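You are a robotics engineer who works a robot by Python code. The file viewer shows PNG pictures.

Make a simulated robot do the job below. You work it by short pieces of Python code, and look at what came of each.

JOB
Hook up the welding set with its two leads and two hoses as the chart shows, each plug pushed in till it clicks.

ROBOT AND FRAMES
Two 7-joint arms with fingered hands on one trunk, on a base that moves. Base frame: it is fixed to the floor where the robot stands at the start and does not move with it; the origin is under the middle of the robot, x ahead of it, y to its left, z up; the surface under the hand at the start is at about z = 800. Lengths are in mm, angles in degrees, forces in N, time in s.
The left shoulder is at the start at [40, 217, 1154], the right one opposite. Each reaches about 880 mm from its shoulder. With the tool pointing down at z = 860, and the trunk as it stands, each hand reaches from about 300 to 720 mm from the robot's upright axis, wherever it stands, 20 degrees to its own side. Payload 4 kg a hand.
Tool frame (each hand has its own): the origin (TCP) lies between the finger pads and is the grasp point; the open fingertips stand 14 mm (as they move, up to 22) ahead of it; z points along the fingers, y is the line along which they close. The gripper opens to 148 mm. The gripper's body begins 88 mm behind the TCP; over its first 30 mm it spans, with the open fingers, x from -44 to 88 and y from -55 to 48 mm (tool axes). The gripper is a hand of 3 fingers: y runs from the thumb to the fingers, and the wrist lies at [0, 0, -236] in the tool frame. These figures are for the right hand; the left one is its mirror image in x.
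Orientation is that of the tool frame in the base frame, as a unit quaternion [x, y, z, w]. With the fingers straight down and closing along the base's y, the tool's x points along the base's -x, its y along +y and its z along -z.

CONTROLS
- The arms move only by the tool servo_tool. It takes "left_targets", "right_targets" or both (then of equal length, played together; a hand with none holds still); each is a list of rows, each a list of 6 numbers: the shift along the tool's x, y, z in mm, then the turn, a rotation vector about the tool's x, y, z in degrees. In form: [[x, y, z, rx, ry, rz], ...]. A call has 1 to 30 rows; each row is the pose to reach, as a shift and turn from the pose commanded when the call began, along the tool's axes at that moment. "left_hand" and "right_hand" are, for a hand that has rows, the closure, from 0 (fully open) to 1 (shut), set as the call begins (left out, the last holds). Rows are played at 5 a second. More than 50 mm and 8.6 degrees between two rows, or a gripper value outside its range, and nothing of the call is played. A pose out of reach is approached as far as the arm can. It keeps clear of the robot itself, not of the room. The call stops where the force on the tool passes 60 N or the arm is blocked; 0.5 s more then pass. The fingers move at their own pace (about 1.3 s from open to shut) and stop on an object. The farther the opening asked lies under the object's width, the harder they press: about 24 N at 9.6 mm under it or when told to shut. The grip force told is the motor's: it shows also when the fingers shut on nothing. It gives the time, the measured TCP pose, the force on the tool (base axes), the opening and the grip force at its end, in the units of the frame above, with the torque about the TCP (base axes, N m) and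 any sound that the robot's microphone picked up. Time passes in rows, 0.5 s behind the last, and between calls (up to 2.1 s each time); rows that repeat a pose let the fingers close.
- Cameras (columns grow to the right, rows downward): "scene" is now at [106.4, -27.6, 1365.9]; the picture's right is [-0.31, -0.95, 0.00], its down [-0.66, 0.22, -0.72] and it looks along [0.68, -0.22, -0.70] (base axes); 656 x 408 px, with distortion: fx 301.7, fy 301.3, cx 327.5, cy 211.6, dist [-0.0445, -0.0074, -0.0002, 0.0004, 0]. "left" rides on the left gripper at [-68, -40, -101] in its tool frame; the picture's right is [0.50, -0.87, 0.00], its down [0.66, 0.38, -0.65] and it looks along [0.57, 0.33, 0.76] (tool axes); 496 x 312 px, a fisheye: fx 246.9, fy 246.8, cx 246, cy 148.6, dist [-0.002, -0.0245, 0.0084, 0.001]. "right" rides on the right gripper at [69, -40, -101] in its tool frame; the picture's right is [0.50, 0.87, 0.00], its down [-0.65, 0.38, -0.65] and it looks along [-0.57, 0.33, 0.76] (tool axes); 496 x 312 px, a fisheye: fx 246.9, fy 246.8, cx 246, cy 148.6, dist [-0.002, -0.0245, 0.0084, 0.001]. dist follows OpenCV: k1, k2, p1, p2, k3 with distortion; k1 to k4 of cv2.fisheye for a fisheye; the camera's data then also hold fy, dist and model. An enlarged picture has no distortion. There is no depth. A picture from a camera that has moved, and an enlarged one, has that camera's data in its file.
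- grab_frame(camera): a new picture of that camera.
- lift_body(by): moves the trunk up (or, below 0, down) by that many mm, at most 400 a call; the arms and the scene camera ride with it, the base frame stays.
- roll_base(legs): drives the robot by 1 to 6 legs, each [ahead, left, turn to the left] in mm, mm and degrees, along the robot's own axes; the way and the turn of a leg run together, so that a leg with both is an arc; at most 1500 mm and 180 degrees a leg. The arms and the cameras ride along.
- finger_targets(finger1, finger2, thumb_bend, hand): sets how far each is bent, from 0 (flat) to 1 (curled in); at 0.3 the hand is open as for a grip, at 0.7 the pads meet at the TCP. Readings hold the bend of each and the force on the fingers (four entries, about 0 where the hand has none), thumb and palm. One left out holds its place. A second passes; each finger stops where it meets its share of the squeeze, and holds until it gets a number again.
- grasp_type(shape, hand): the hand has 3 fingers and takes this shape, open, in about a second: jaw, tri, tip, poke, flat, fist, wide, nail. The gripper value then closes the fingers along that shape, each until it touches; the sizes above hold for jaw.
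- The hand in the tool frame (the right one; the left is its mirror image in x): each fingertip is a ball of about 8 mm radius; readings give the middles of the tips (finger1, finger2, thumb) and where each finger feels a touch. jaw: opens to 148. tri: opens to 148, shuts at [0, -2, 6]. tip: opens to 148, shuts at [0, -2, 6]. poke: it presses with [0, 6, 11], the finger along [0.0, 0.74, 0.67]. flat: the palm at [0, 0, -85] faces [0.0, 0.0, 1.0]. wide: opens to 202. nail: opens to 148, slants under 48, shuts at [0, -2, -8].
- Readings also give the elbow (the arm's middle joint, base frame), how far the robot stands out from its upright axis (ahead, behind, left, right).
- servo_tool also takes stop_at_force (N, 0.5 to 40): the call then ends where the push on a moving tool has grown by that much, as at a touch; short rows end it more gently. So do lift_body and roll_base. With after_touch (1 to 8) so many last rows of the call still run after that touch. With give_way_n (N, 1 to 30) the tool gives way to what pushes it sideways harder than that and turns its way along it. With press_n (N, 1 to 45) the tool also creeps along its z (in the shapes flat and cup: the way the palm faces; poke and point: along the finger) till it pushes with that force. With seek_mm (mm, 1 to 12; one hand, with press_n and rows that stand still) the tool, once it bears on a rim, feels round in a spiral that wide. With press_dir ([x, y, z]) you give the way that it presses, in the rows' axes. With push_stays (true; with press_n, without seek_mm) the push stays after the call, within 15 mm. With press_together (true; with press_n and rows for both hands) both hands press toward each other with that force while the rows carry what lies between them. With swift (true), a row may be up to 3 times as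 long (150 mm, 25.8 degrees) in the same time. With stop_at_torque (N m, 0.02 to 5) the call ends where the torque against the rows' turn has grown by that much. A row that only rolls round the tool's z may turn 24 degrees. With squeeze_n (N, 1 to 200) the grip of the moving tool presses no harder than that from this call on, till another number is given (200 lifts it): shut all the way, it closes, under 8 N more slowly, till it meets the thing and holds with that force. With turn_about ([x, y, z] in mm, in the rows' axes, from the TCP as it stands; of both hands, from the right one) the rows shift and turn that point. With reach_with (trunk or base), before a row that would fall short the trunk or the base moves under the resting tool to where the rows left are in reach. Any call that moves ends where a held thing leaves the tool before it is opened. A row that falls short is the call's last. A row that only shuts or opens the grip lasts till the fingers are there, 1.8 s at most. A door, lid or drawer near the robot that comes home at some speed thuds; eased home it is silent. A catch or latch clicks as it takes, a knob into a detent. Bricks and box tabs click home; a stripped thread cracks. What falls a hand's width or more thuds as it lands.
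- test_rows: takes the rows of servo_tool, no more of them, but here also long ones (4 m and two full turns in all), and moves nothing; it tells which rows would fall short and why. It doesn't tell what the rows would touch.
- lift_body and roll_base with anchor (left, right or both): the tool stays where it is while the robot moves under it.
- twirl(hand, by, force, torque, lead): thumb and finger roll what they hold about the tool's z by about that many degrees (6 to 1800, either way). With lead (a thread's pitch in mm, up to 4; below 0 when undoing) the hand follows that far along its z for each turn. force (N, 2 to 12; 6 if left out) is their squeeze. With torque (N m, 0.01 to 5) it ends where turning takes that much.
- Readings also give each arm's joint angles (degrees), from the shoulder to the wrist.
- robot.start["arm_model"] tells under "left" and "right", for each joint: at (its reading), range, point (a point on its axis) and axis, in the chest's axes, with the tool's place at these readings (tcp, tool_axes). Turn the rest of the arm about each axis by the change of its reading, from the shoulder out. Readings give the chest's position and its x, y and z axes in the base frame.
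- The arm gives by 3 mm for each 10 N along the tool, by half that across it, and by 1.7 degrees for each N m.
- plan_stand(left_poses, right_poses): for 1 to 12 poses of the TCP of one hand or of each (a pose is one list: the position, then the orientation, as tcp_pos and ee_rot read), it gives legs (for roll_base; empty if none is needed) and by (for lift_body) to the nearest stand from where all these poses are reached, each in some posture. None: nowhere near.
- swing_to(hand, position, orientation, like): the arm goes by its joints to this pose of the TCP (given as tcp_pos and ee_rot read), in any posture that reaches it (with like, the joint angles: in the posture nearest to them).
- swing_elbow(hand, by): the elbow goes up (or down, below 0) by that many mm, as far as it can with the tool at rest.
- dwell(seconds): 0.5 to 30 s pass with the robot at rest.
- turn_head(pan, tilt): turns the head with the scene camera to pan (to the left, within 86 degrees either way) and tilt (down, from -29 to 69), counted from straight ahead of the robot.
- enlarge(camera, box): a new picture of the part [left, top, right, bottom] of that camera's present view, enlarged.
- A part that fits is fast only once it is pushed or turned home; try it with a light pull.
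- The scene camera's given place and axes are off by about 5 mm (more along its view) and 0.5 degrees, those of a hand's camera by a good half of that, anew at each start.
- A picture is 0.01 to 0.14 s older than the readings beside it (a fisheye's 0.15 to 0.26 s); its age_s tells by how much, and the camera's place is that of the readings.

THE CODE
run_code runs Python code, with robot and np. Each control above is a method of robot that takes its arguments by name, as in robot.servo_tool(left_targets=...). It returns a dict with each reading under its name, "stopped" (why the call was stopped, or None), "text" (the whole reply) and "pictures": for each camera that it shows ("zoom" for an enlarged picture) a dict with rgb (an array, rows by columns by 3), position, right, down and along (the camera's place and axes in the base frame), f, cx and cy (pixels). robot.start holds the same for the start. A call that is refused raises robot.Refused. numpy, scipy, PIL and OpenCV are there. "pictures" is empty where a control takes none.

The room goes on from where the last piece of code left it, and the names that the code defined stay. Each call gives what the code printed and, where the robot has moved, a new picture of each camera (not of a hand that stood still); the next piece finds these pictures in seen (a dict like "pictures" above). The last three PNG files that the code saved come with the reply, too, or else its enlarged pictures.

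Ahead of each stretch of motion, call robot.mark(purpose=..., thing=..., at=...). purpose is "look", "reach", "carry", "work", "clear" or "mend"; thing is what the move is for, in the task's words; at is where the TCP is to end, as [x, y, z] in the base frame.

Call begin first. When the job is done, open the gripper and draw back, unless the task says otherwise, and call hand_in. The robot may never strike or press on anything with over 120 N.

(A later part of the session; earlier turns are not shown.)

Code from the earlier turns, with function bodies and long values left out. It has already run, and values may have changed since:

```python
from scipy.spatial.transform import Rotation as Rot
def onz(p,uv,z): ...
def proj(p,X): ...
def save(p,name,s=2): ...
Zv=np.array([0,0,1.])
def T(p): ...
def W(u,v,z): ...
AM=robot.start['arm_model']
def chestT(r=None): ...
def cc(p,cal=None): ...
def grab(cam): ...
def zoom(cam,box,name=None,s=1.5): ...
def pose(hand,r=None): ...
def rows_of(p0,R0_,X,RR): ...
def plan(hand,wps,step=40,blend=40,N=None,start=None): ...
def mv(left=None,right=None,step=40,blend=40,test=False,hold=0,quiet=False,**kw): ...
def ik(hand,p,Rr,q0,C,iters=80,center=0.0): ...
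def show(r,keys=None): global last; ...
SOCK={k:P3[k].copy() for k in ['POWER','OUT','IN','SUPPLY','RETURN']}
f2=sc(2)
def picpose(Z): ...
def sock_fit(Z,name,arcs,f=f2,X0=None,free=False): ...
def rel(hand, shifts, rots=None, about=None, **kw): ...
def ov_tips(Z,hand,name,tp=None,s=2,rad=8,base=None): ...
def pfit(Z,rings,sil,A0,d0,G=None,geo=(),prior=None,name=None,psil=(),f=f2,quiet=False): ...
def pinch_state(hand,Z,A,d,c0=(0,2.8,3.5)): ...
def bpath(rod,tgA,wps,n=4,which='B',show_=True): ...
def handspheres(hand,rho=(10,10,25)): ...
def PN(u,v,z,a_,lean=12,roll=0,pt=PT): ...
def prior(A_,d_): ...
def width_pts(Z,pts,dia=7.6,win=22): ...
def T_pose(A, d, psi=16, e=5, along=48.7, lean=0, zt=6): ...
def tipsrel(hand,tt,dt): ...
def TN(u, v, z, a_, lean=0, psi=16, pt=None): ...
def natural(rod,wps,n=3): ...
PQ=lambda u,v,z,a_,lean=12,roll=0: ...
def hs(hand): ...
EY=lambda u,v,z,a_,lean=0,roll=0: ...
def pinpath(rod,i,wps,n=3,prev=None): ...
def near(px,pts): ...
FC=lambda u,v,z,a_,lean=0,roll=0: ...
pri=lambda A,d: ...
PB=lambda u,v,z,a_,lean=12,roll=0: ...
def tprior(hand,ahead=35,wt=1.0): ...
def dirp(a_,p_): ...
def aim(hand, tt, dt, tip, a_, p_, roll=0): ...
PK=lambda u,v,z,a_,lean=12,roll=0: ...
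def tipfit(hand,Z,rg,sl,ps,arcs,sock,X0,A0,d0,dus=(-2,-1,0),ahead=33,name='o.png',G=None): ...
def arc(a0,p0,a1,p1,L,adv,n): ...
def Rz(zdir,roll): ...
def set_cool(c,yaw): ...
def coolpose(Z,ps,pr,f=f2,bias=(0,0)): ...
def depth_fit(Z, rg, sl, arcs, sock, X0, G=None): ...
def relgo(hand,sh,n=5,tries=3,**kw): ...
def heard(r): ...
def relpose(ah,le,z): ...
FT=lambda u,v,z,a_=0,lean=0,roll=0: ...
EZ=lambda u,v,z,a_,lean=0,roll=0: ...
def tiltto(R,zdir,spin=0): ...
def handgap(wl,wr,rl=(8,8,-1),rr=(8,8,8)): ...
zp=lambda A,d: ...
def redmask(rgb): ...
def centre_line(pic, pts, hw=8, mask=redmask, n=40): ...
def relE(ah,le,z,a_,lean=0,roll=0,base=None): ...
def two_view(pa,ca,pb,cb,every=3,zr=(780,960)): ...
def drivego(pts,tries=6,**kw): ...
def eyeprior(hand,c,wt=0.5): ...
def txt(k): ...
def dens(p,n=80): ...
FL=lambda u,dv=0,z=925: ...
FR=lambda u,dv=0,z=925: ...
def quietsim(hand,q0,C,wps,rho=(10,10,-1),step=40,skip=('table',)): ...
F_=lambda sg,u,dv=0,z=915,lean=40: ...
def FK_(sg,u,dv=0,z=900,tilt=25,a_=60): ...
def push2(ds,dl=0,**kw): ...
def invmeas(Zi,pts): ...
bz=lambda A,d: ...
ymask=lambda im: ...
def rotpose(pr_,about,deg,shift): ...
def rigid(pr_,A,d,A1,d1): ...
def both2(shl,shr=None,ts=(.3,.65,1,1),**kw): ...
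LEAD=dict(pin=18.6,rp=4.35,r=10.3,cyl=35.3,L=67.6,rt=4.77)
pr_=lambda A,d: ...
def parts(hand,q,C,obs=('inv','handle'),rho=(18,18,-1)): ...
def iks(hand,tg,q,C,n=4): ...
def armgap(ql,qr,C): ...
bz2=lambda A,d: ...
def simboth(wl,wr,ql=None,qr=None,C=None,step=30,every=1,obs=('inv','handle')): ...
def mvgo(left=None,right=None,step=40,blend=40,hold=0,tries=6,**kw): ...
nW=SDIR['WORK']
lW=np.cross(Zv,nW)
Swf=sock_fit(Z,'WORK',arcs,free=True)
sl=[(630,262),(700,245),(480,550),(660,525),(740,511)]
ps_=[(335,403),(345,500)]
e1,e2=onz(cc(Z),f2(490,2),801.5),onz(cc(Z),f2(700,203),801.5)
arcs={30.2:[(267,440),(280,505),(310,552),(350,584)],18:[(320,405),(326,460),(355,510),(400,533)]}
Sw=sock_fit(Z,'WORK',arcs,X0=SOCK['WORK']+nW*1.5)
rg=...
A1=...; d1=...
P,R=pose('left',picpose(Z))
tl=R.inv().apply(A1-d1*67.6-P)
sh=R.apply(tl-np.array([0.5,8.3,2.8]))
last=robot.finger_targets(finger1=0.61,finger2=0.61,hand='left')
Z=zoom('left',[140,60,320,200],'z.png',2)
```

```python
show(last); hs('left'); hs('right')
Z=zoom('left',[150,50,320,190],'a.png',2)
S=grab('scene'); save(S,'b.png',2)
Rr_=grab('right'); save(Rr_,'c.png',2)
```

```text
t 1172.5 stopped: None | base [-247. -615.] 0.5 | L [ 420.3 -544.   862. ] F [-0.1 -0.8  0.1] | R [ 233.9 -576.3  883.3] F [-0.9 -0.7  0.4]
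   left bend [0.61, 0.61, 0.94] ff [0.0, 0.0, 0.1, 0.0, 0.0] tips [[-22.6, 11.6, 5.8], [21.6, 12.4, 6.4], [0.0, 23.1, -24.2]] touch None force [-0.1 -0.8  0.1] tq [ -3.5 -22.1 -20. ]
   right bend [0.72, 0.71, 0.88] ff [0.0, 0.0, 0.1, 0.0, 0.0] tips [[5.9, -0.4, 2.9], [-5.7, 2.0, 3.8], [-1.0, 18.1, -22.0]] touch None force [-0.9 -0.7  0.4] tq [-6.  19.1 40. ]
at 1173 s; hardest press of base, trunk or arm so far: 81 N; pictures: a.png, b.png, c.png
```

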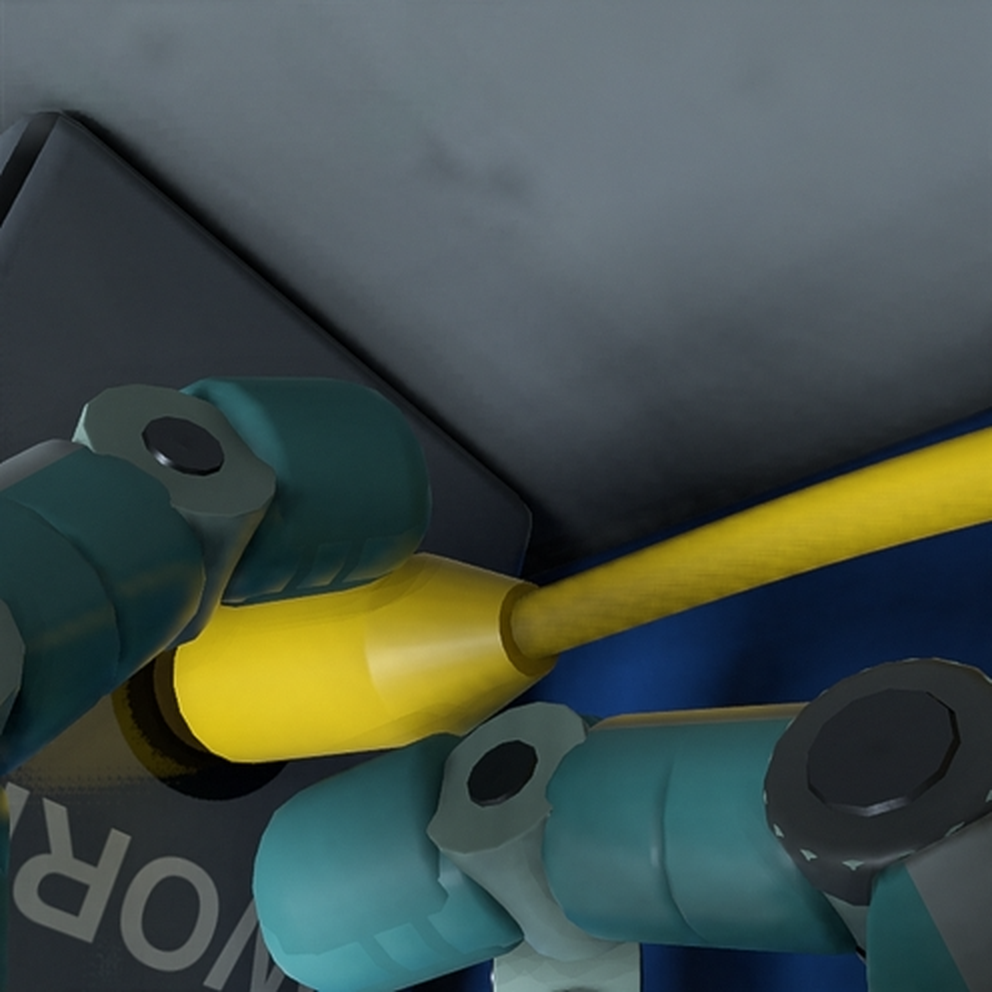

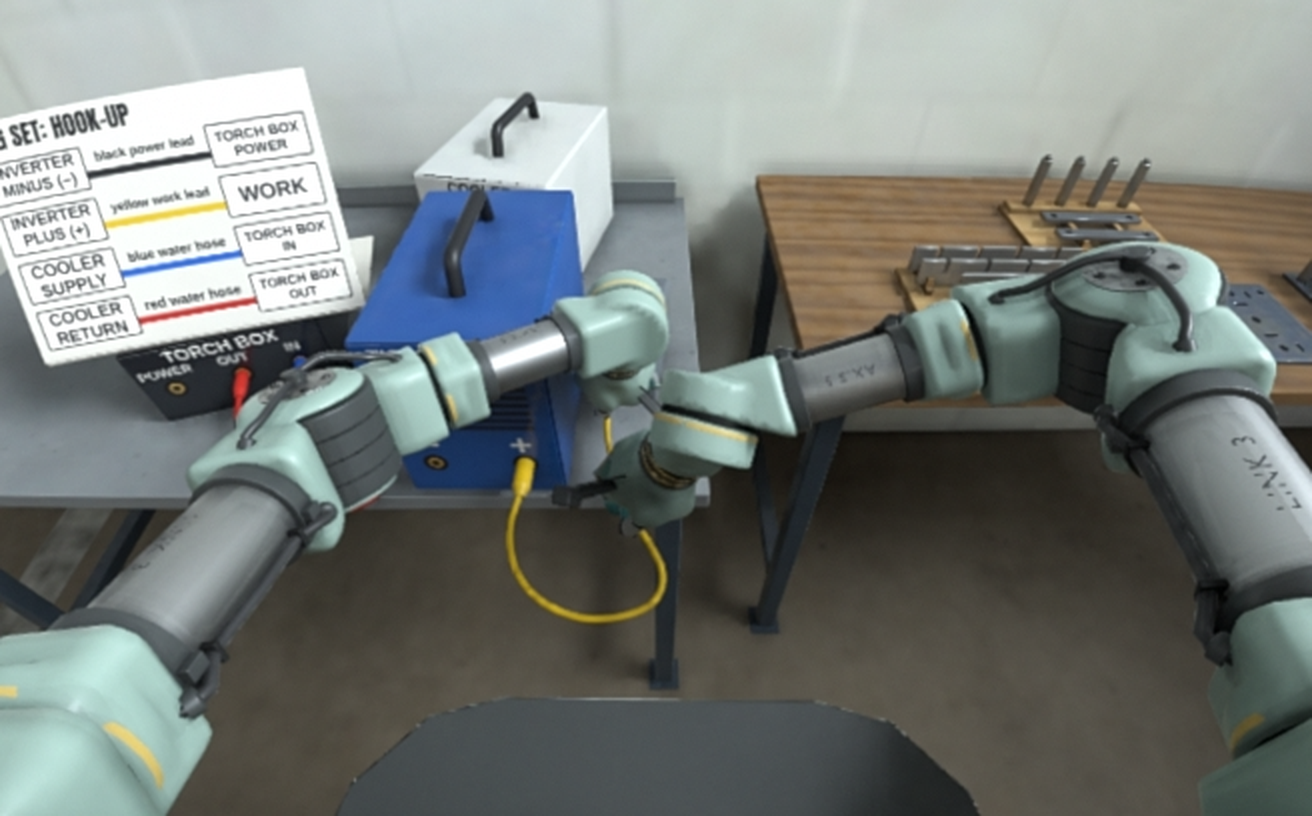

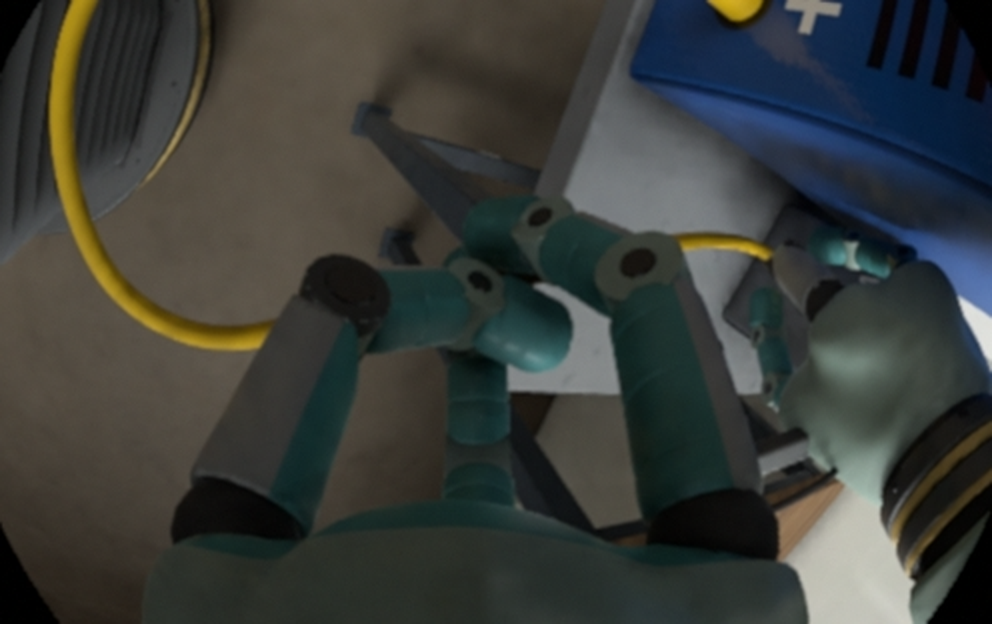

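```python
P,R=pose('left')
Z=zoom('left',[150,50,320,190],'a.png',2)
for nm,X in (('tail ideal',P+R.apply([0.5,8,3])),('tips mid',P+R.apply([0,12,6]))):
    print(nm,proj(cc(Z),X)*2)
rg={'face':[(188,643),(176,665),(176,700),(190,735),(215,755)],'tail':[(520,584),(503,600),(500,630),(512,660),(530,674)],'cone':[(372,625),(367,655),(375,690),(395,725)]}
sl=[(260,761),(330,756),(400,745)]
A,d,g=pfit(Z,rg,sl,Sw+nW*12,nW,G=LEAD,name='o.png',prior=lambda A,d:[(A[2]-861.7)*0.5,((A-Sw)@lW)*0.5])
print('tail in tool',R.inv().apply(A-d*LEAD['L']-P),'depth',(A-Sw)@nW)
```

```text
tail ideal [[523.1 633.5]]
tips mid [[489.5 627.4]]
pfit rms 0.29 tip [ 495.5 -554.3  861.9] az -8.2 pitch 0.1 {}
tail in tool [0.8 7.4 3.6] depth 12.810321286547055
at 1173 s; hardest press of base, trunk or arm so far: 81 N; pictures: a.png, o.png
```

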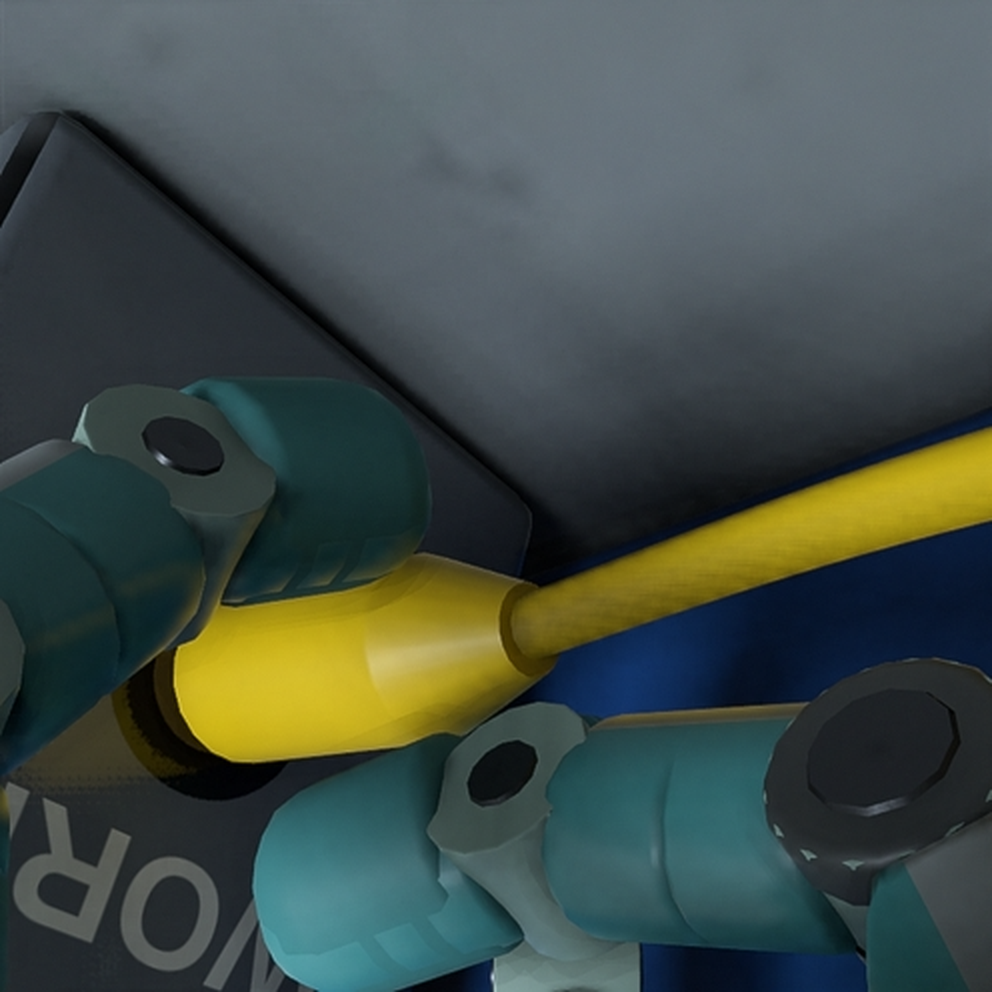

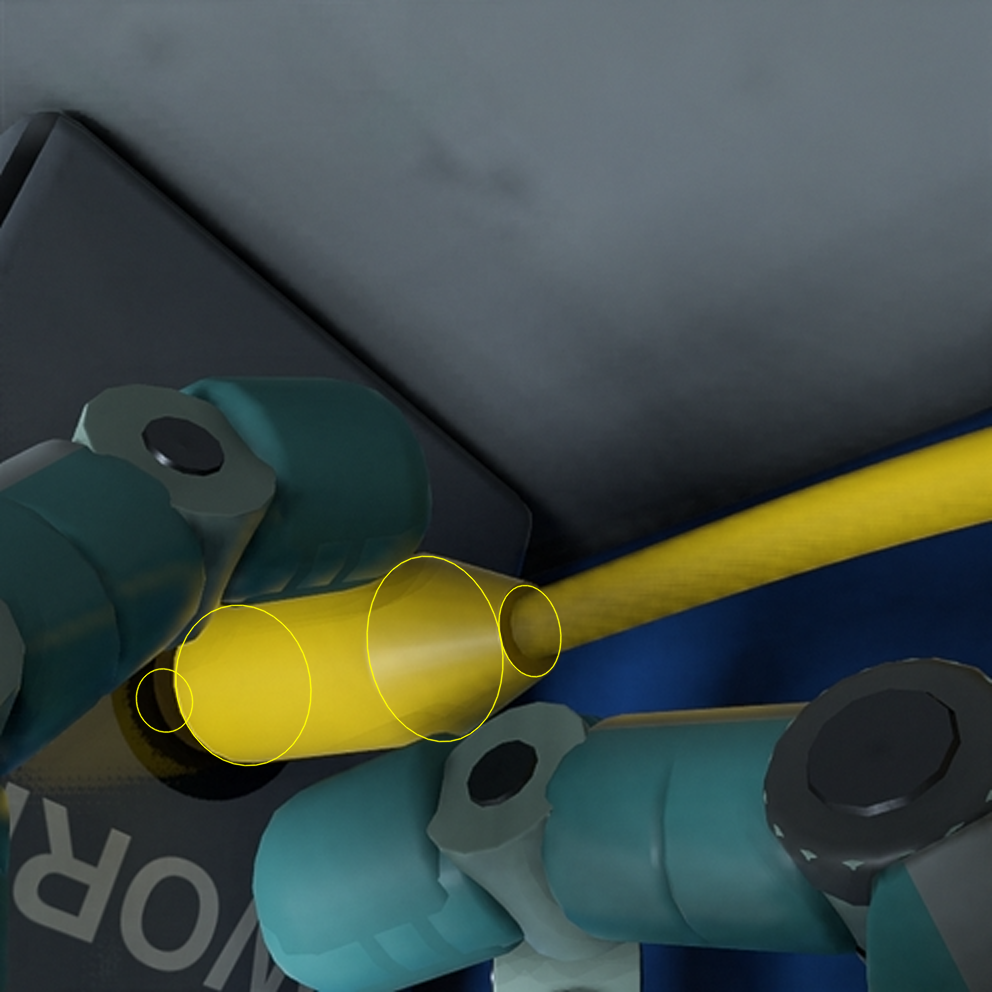

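```python
robot.mark(purpose='work',thing='yellow lead plug into WORK',at=[float(x) for x in pose('left')[0]+nW*20])
r=robot.finger_targets(finger1=0.9,finger2=0.9,hand='left'); last=r; hs('left')
r=rel('left',[nW*s for s in (3,6,9,11,13,13)],stop_at_force=20)
Z=zoom('left',[150,50,320,190],'a.png',2)
```

```text
left bend [0.71, 0.71, 0.97] ff [8.3, 8.7, 0.1, 0.1, 0.0] tips [[-11.0, 3.0, 1.1], [9.3, 2.4, 0.2], [0.0, 23.1, -24.2]] touch [[-5.2, 5.4, 3.0], [5.4, 4.5, 5.8], None] force [ 2.7 -0.2  0.1] tq [ 43.6 -38.7  20. ]
moved [ 9.7 -1.7 -0.3] | None | heard None | F [-10.9   1.1   0.3]
   left bend [0.72, 0.73, 0.95] ff [11.6, 12.1, 0.0, 0.1, 0.1] tips [[-11.1, -2.2, -0.7], [8.5, -2.7, -2.4], [0.0, 23.1, -24.2]] touch [[-7.2, -1.4, 1.1], [4.7, -2.6, 3.3], None] force [-10.9   1.1   0.3] tq [-25.1  13.1  30. ]
at 1175 s; hardest press of base, trunk or arm so far: 81 N; pictures: scene, left, a.png
```

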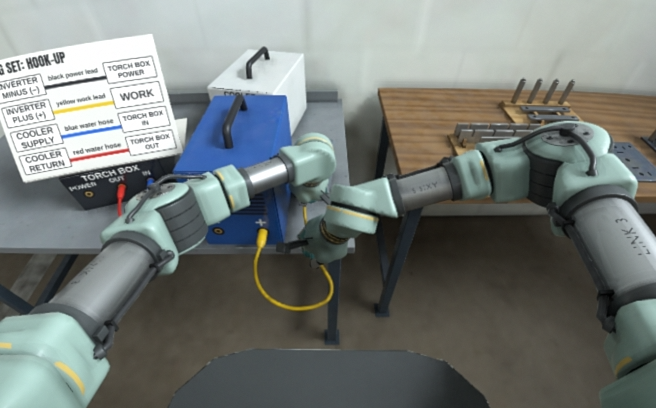

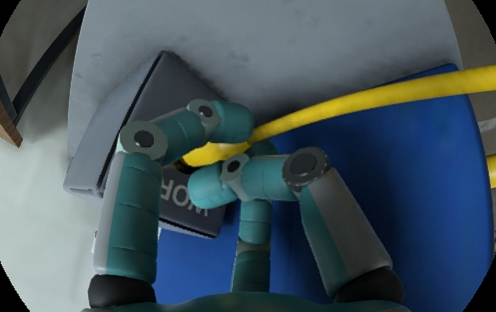

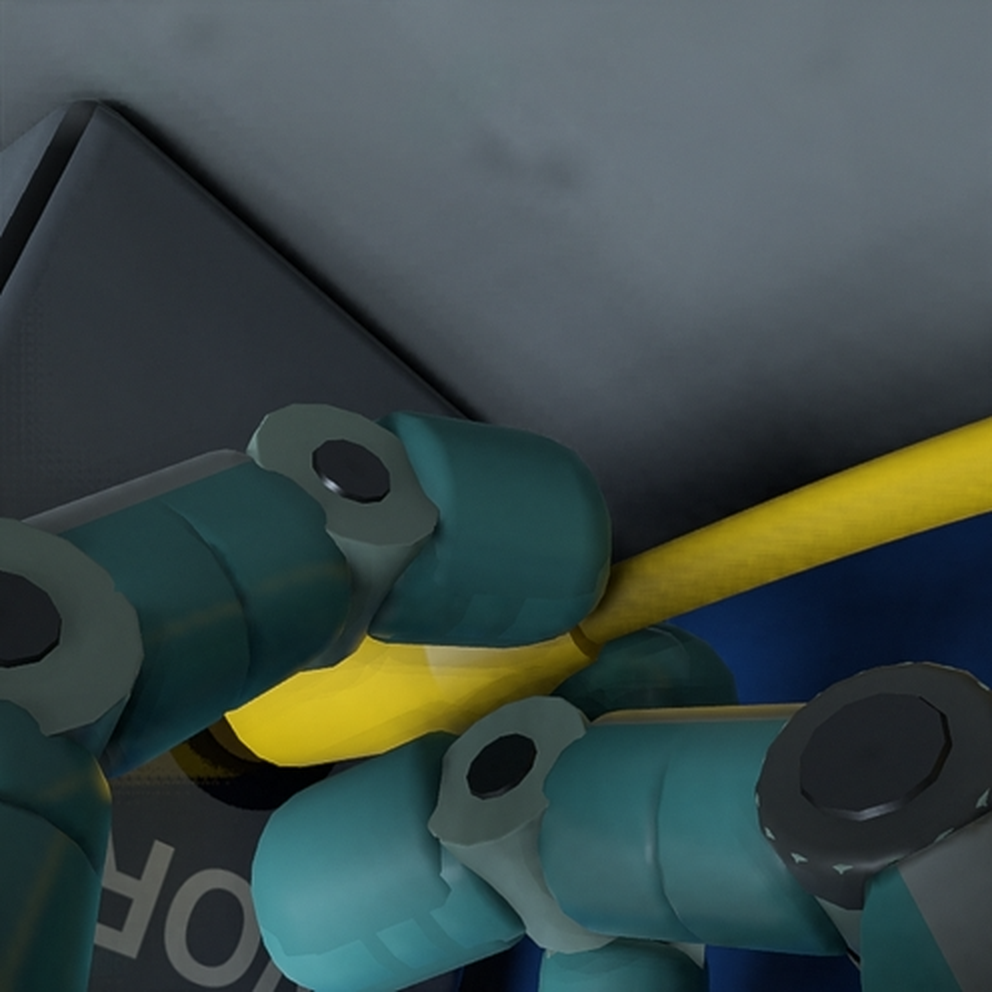

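```python
r=rel('left',[nW*s for s in (3,6,9,12,15,18,21,24,27,27)],stop_at_force=19)
print(r['text'][-600:])
Z=zoom('left',[150,50,320,190],'a.png',2)
```

```text
moved [13.6 -2.8  0.3] | stopped in row 10 (left hand): the force on the tool changed by as much as was asked; the commanded pose now lies on the row's line, as far along as the tool got | heard snap | F [-18.5   3.    4.7]
   left bend [0.74, 0.75, 0.97] ff [15.8, 17.9, 0.1, 0.1, 0.0] tips [[-10.9, -10.0, -4.2], [10.3, -11.0, -5.2], [0.0, 23.1, -24.2]] touch [[-5.9, -8.4, -1.5], [4.6, -10.8, -1.1], None] force [-18.5   3.    4.7] tq [ -3.    9.5 -30. ]
    ['heard: snap']
w a turn about the tool's z of: [240.0, -120.0]
trunk travel left (down, up): [-404.0, 102.0]
robot x, y, heading: [-420.3, -512.4, -17.0]
stands out: [710.0, 276.0, 294.0, 359.0]
chest position: [-415.1, -515.9, 1233.5]
chest axes: [[0.9556, -0.2946, -0.0021], [0.2946, 0.9556, -0.0003], [0.0021, -0.0003, 1.0]]
head pan, tilt: [0.1, 48.1]
heard: snap
hardest press of base, trunk or arm so far: 81 N
stops so far: 2, the hardest at 74 N
stopped in row 10 (left hand): the force on the tool changed by as much as was asked; the commanded pose now lies on the row's line, as far along as the tool got
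at 1178 s; hardest press of base, trunk or arm so far: 81 N; pictures: scene, left, a.png
```

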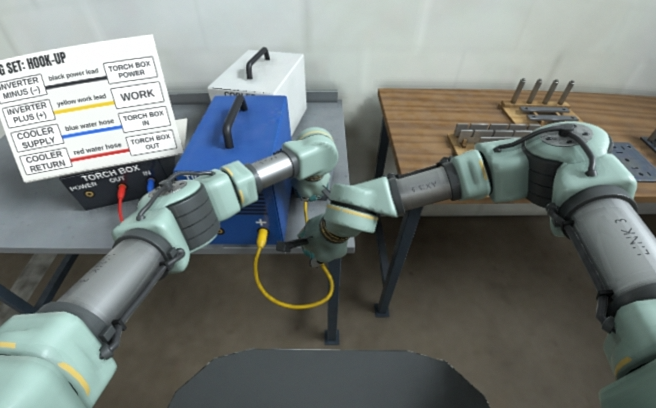

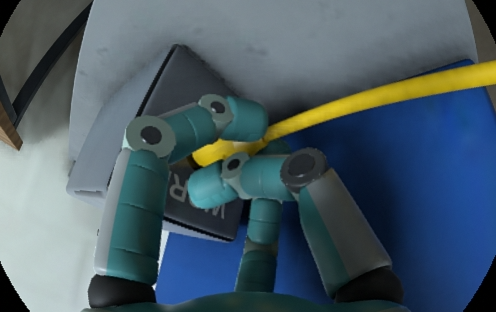

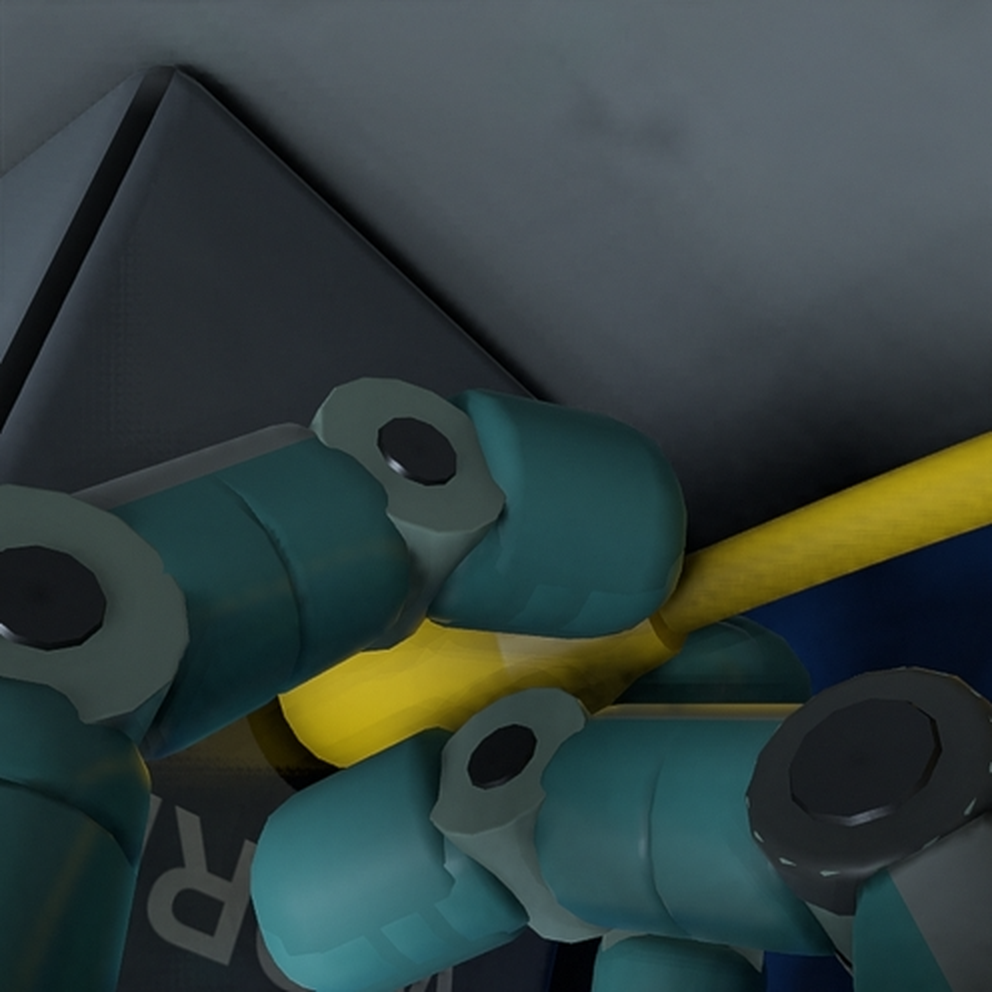

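```python
robot.mark(purpose='work',thing='light pull on the yellow plug in WORK',at=[float(x) for x in pose('left')[0]-nW*24])
r=rel('left',[-nW*s for s in (5,10,15,20,23,25,25,25)])
Z=zoom('left',[150,50,320,190],'a.png',2)
```

```text
moved [-18.2   2.5  -1.3] | None | heard None | F [4.7 0.4 1. ]
   left bend [0.7, 0.71, 0.96] ff [7.8, 8.9, 0.0, 0.0, 0.0] tips [[-9.9, 5.3, 1.5], [9.5, 2.6, 1.2], [0.0, 23.1, -24.2]] touch [[-4.6, 5.1, 3.6], [4.7, 5.7, 5.5], None] force [4.7 0.4 1.3] tq [ -3.5 -22.1  10. ]
at 1180 s; hardest press of base, trunk or arm so far: 81 N; pictures: scene, left, a.png
```

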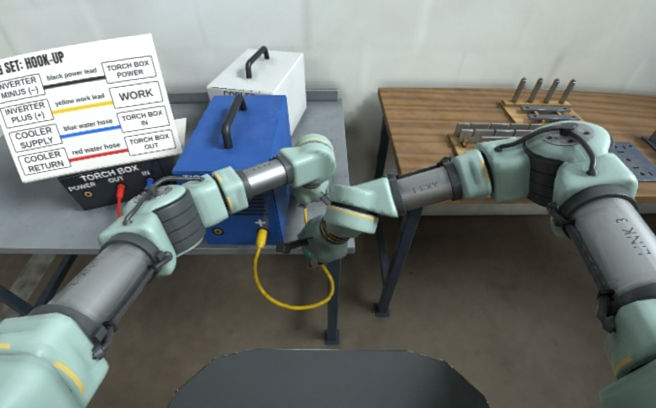

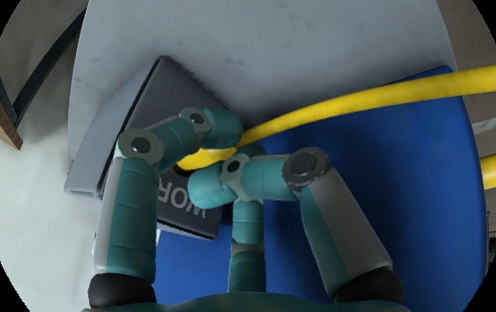

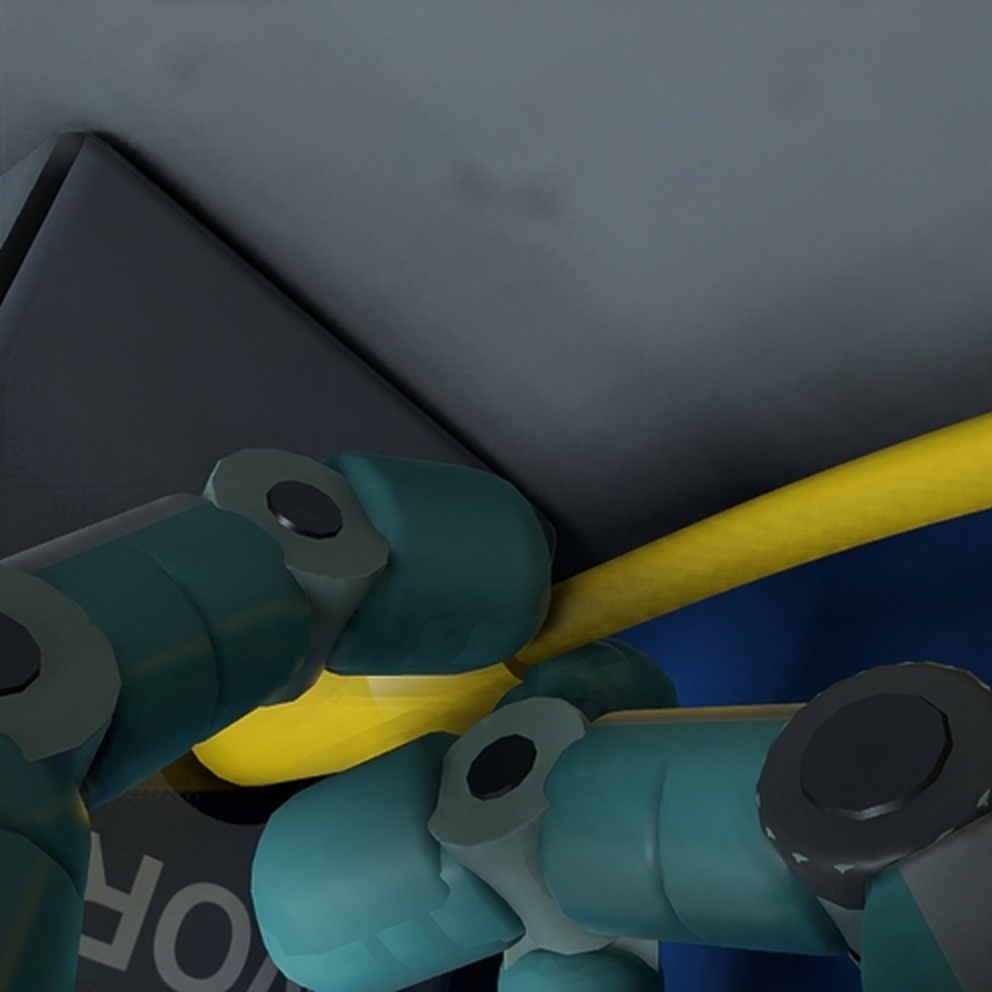

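```python
print(last['left_joint angles'],last['right_joint angles'],AM['left']['range'],AM['right']['range'])
PL0,RL0=pose('left'); PR0,RR0=pose('right')
print('L axes',[T(RL0.apply(e)*100).round() for e in np.eye(3)],'R axes',[T(RR0.apply(e)*100).round() for e in np.eye(3)])
```

```text
[68.2, 8.7, -79.6, 64.7, 70.8, -95.4, 72.2] [86.8, 16.8, -111.4, 107.6, -138.0, 62.6, -87.7] [[-66.0, 170.0], [-23.0, 147.0], [-147.0, 147.0], [2.0, 144.0], [-164.0, 164.0], [-164.0, 164.0], [-172.0, 172.0]] [[-66.0, 170.0], [-23.0, 147.0], [-147.0, 147.0], [2.0, 144.0], [-164.0, 164.0], [-164.0, 164.0], [-172.0, 172.0]]
L axes [array([19., 95., 24.]), array([ 89., -27.,  37.]), array([ 42.,  14., -90.])] R axes [array([ 5., 94., 34.]), array([ 96., -13.,  23.]), array([ 26.,  32., -91.])]
at 1180 s; hardest press of base, trunk or arm so far: 81 N; pictures: none, as the robot has not moved
```

```python
zl=RL0.apply([0,0,1]); zr=RR0.apply([0,0,1])
wl=[(PL0-zl*45+W(0,-6,0),RL0),(PL0+W(-60,-25,95),RL0),FT(250,-545,1010,-10,20,6),FT(160,-450,1020,0,15)]
wr=[(PR0-zr*45,RR0),(PR0+W(-40,-70,85),RR0),FT(165,-740,1005,0,15,8),FT(160,-790,1020,0,15)]
ql,qr=simboth(wl,wr)
print(ql.round(),qr.round())
```

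```text
0 [ 415. -552.  877.] [ 230. -579.  897.] err 0 0 mg [31, 26] gap (54, 'cam', 'finger') L {'finger': 18, 'thumb': 42, 'body': 33, 'wrist': 50, 'fore': 28} R {}
1 [ 402. -560.  902.] [ 225. -589.  915.] err 0 0 mg [32, 28] gap (48, 'cam', 'finger') L {'finger': 26, 'thumb': 50, 'body': 40, 'wrist': 64, 'fore': 50} R {}
2 [ 386. -566.  927.] [ 218. -602.  932.] err 0 0 mg [33, 28] gap (44, 'cam', 'finger') L {'finger': 32, 'thumb': 56, 'body': 47} R {}
3 [ 365. -569.  948.] [ 211. -617.  946.] err 0 0 mg [35, 24] gap (38, 'cam', 'finger') L {'finger': 34, 'thumb': 59, 'body': 49} R {}
4 [ 341. -567.  965.] [ 202. -633.  958.] err 0 0 mg [37, 21] gap (16, 'cam', 'finger') L {'finger': 31, 'thumb': 58, 'body': 49} R {}
5 [ 315. -561.  977.] [ 194. -650.  969.] err 0 0 mg [40, 18] gap (-2, 'cam', 'finger') L {'finger': 23, 'thumb': 57, 'body': 54} R {}
6 [ 289. -555.  989.] [ 186. -668.  978.] err 0 0 mg [37, 15] gap (6, 'cam', 'finger') L {'finger': 18, 'thumb': 57, 'body': 66} R {}
7 [ 262. -548. 1001.] [ 177. -687.  986.] err 0 0 mg [31, 13] gap (31, 'cam', 'finger') L {'finger': 30, 'thumb': 62} R {}
8 [ 237. -536. 1010.] [ 169. -706.  994.] err 0 0 mg [25, 10] gap (38, 'cam', 'cam') L {'finger': 51} R {}
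9 [ 214. -518. 1015.] [ 161. -725. 1001.] err 0 0 mg [19, 8] gap (59, 'cam', 'cam') L {} R {}
10 [ 193. -497. 1017.] [ 155. -745. 1008.] err 0 0 mg [15, 6] gap (89, 'cam', 'cam') L {} R {}
11 [ 172. -476. 1020.] [ 150. -765. 1015.] err 0 0 mg [10, 5] gap (122, 'cam', 'cam') L {} R {}
12 [ 156. -459. 1022.] [ 149. -782. 1020.] err 0 0 mg [7, 4] gap (149, 'cam', 'cam') L {} R {}
13 [ 148. -450. 1023.] [ 148. -790. 1023.] err 0 0 mg [5, 4] gap (163, 'cam', 'cam') L {} R {}
[  87.   43.  -82.  138.  119. -120.  134.] [ 117.   40. -119.  139. -124.   82. -105.]
at 1180 s; hardest press of base, trunk or arm so far: 81 N; pictures: none, as the robot has not moved
```

```python
wl=[(PL0-zl*45+W(0,-6,0),RL0),(PL0+W(-55,-28,80),RL0),FT(260,-560,965,-10,20,8),FT(215,-490,965,0,20)]
wr=[(PR0-zr*40,RR0),(PR0+W(-20,-80,60),RR0),FT(220,-760,955,0,20,8),FT(220,-850,955,0,20)]
ql,qr=simboth(wl,wr)
print(ql.round(),qr.round())
```

```text
0 [ 415. -552.  876.] [ 230. -581.  899.] err 0 0 mg [31, 27] gap (54, 'cam', 'finger') L {'finger': 18, 'thumb': 42, 'body': 32, 'wrist': 49, 'fore': 27} R {}
1 [ 403. -560.  899.] [ 225. -599.  919.] err 0 0 mg [32, 28] gap (49, 'cam', 'finger') L {'finger': 26, 'thumb': 50, 'body': 41, 'wrist': 63, 'fore': 48} R {}
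2 [ 387. -568.  920.] [ 221. -623.  933.] err 0 0 mg [33, 27] gap (41, 'cam', 'thumb') L {'finger': 33, 'thumb': 58, 'body': 48, 'fore': 69} R {}
3 [ 365. -572.  936.] [ 217. -650.  940.] err 0 0 mg [34, 23] gap (16, 'cam', 'finger') L {'finger': 37, 'thumb': 61, 'body': 51} R {}
4 [ 339. -571.  946.] [ 214. -677.  946.] err 0 0 mg [36, 21] gap (-1, 'cam', 'finger') L {'finger': 35, 'thumb': 63, 'body': 52} R {}
5 [ 312. -568.  953.] [ 212. -705.  950.] err 0 0 mg [39, 18] gap (18, 'cam', 'finger') L {'finger': 30, 'thumb': 64, 'body': 56} R {}
6 [ 286. -564.  959.] [ 210. -732.  953.] err 0 0 mg [39, 16] gap (44, 'cam', 'cam') L {'finger': 27, 'thumb': 66, 'body': 67} R {}
7 [ 260. -556.  963.] [ 208. -760.  956.] err 0 0 mg [32, 14] gap (53, 'cam', 'cam') L {'finger': 36, 'thumb': 69} R {}
8 [ 238. -539.  966.] [ 208. -788.  957.] err 0 0 mg [26, 13] gap (85, 'cam', 'cam') L {'finger': 52} R {}
9 [ 221. -518.  967.] [ 208. -816.  957.] err 0 0 mg [20, 13] gap (128, 'cam', 'cam') L {} R {}
10 [ 209. -499.  967.] [ 208. -839.  957.] err 0 0 mg [17, 13] gap (165, 'cam', 'cam') L {} R {}
11 [ 203. -490.  967.] [ 208. -850.  957.] err 0 0 mg [15, 13] gap (184, 'cam', 'cam') L {} R {}
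[  76.   35.  -82.  129.  102. -120.  130.] [ 107.   49. -125.  131. -139.   75. -112.]
at 1180 s; hardest press of base, trunk or arm so far: 81 N; pictures: none, as the robot has not moved
```

```python
def sched(D,steps,delay=None,start=None):
    delay=delay or {}; PL={}
    for h,w in D.items():
        st=start[h] if start else pose(h); X,RR=plan(h,w,steps[h],start=st); d=delay.get(h,0)
        PL[h]=([st[0]]*d+list(X),[st[1]]*d+[RR[i] for i in range(len(X))])
    N=max(len(v[0]) for v in PL.values())
    return {h:(np.array(X+[X[-1]]*(N-len(X))),Rot.concatenate(RR+[RR[-1]]*(N-len(RR)))) for h,(X,RR) in PL.items()},N
def simsched(PL,N,q=None,C=None,obs=('inv','handle'),every=1):
    C=chestT(last) if C is None else C; q=dict(q or {h:np.array(last[h+'_joint angles'],float) for h in ('left','right')})
    for i in range(N):
        e={}
        for h in PL: q[h],e[h]=ik(h,PL[h][0][i],PL[h][1][i],q[h],C,center=0.1)
        mg=[int(np.minimum(q[h]-np.array(AM[h]['range'])[:,0],np.array(AM[h]['range'])[:,1]-q[h]).min()) for h in q]
        if i%every==0 or i==N-1: print(i,[T(PL[h][0][i]).round() for h in PL],'err',[round(x) for x in e.values()],'mg',mg,'gap',armgap(q['left'],q['right'],C),'L',parts('left',q['left'],C,obs),'R',parts('right',q['right'],C,obs))
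    return q
def runsched(PL,N,tries=6,**kw):
    i=0
    while i<N and tries:
        j=min(N,i+30); A={h+'_targets':rows_of(*pose(h),PL[h][0][i:j],PL[h][1][i:j]) for h in PL}
        r=robot.servo_tool(**A,**kw); globals()['last']=r
        if not r['stopped']: i=j; continue
        print('  (',r['stopped'][:90],')')
        if 'left the tool' not in r['stopped']: break
        tries-=1
        e=sum(np.linalg.norm(PL[h][0]-pose(h)[0],axis=1)+3*np.degrees((PL[h][1]*pose(h)[1].inv()).magnitude()) for h in PL)
        i=min(N-1,max(i,int(np.argmin(e[:j]))))
    show(r)
    for h in PL:
        p,Rr=pose(h); print(h,'at',T(p),'err',T(p-PL[h][0][-1]),'deg %.1f'%np.degrees((Rr.inv()*PL[h][1][-1]).magnitude()),'q',last[h+'_joint angles'])
    return r
wl=[(PL0-zl*45+W(0,-6,0),RL0),(PL0+W(-55,-28,80),RL0),FT(270,-560,965,-10,20,8),FT(225,-500,965,0,20)]
wr=[(PR0-zr*40,RR0),(PR0+W(-20,-80,60),RR0),FT(225,-760,955,0,20,8),FT(230,-840,955,0,20)]
PLs,Ns=sched({'left':wl,'right':wr},{'left':26,'right':42}); q_=simsched(PLs,Ns)
```

```text
0 [array([ 420., -551.,  871.]), array([ 231., -582.,  901.])] err [0, 0] mg [31, 28] gap (56, 'fore', 'finger') L {'finger': 17, 'thumb': 41, 'body': 32, 'wrist': 49, 'fore': 23} R {}
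1 [array([ 408., -558.,  891.]), array([ 223., -609.,  926.])] err [0, 0] mg [32, 29] gap (53, 'cam', 'thumb') L {'finger': 24, 'thumb': 48, 'body': 39, 'wrist': 58, 'fore': 40} R {}
2 [array([ 395., -565.,  910.]), array([ 218., -644.,  939.])] err [0, 0] mg [32, 24] gap (45, 'cam', 'finger') L {'finger': 30, 'thumb': 55, 'body': 45, 'fore': 58} R {}
3 [array([ 379., -570.,  927.]), array([ 215., -681.,  947.])] err [0, 0] mg [33, 21] gap (31, 'cam', 'finger') L {'finger': 35, 'thumb': 60, 'body': 50} R {}
4 [array([ 358., -572.,  940.]), array([ 214., -719.,  952.])] err [0, 0] mg [35, 18] gap (34, 'cam', 'finger') L {'finger': 36, 'thumb': 61, 'body': 51} R {}
5 [array([ 335., -570.,  948.]), array([ 214., -757.,  955.])] err [0, 0] mg [37, 15] gap (59, 'cam', 'finger') L {'finger': 34, 'thumb': 63, 'body': 51} R {}
6 [array([ 312., -567.,  954.]), array([ 215., -795.,  957.])] err [0, 0] mg [39, 15] gap (92, 'cam', 'cam') L {'finger': 29, 'thumb': 63, 'body': 55} R {}
7 [array([ 289., -563.,  959.]), array([ 217., -825.,  957.])] err [0, 0] mg [39, 15] gap (103, 'cam', 'cam') L {'finger': 25, 'thumb': 64, 'body': 64} R {}
8 [array([ 267., -555.,  964.]), array([ 218., -840.,  957.])] err [0, 0] mg [33, 15] gap (116, 'cam', 'cam') L {'finger': 30, 'thumb': 64} R {}
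9 [array([ 247., -541.,  966.]), array([ 218., -840.,  957.])] err [0, 0] mg [28, 15] gap (125, 'cam', 'cam') L {'finger': 43, 'thumb': 66} R {}
10 [array([ 230., -523.,  967.]), array([ 218., -840.,  957.])] err [0, 0] mg [23, 15] gap (142, 'cam', 'cam') L {'finger': 60} R {}
11 [array([ 219., -508.,  967.]), array([ 218., -840.,  957.])] err [0, 0] mg [19, 15] gap (156, 'cam', 'cam') L {} R {}
12 [array([ 213., -500.,  967.]), array([ 218., -840.,  957.])] err [0, 0] mg [17, 15] gap (164, 'cam', 'cam') L {} R {}
at 1180 s; hardest press of base, trunk or arm so far: 81 N; pictures: none, as the robot has not moved
```

```python
r=rel('left',[-nW*s for s in (2,4,4,4)])
robot.mark(purpose='clear',thing='yellow lead',at=[float(x) for x in wl[-1][0]])
r=robot.finger_targets(finger1=0.6,finger2=0.6,thumb_bend=0.92,hand='left'); last=r; hs('left')
r=robot.finger_targets(finger1=0.58,finger2=0.58,thumb_bend=0.95,hand='right'); last=r; hs('right')
show(r)
Z=zoom('left',[150,50,320,190],'a.png',2)
Rr_=grab('right'); save(Rr_,'c.png',2)
```

```text
moved [-3.9  0.4 -0.8] | None | heard None | F [7.6 0.1 1. ]
   left bend [0.7, 0.71, 0.97] ff [4.6, 5.6, 0.1, 0.0, 0.0] tips [[-8.9, 6.6, 1.5], [9.1, 5.1, 0.5], [0.0, 23.1, -24.2]] touch [[-3.7, 8.8, 4.3], [4.8, 7.7, 5.8], None] force [ 8.  -0.3  1.5] tq [-12.5   6.5  10. ]
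   left bend [0.6, 0.61, 0.93] ff [0.0, 0.0, 0.0, 0.0, 0.1] tips [[-22.7, 12.5, 6.1], [22.0, 13.4, 5.2], [0.0, 23.1, -24.2]] touch None force [-0.3  0.  -0.4] tq [  0.   0. -10.]
   right bend [0.57, 0.57, 0.95] ff [0.0, 0.0, 0.1, 0.1, 0.1] tips [[27.5, 16.8, 5.7], [-28.2, 15.9, 5.7], [0.1, 24.3, -30.7]] touch None force [-0.4  0.5 -0.1] tq [19.1  6.  40. ]
t 1185.4 stopped: None | base [-247. -615.] 0.5 | L [ 416.8 -548.2  859.6] F [-0.3 -0.1  0.3] | R [ 233.9 -574.9  883.3] F [-0.4  0.5 -0.1]
at 1185 s; hardest press of base, trunk or arm so far: 81 N; pictures: scene, right, left, a.png, c.png
```

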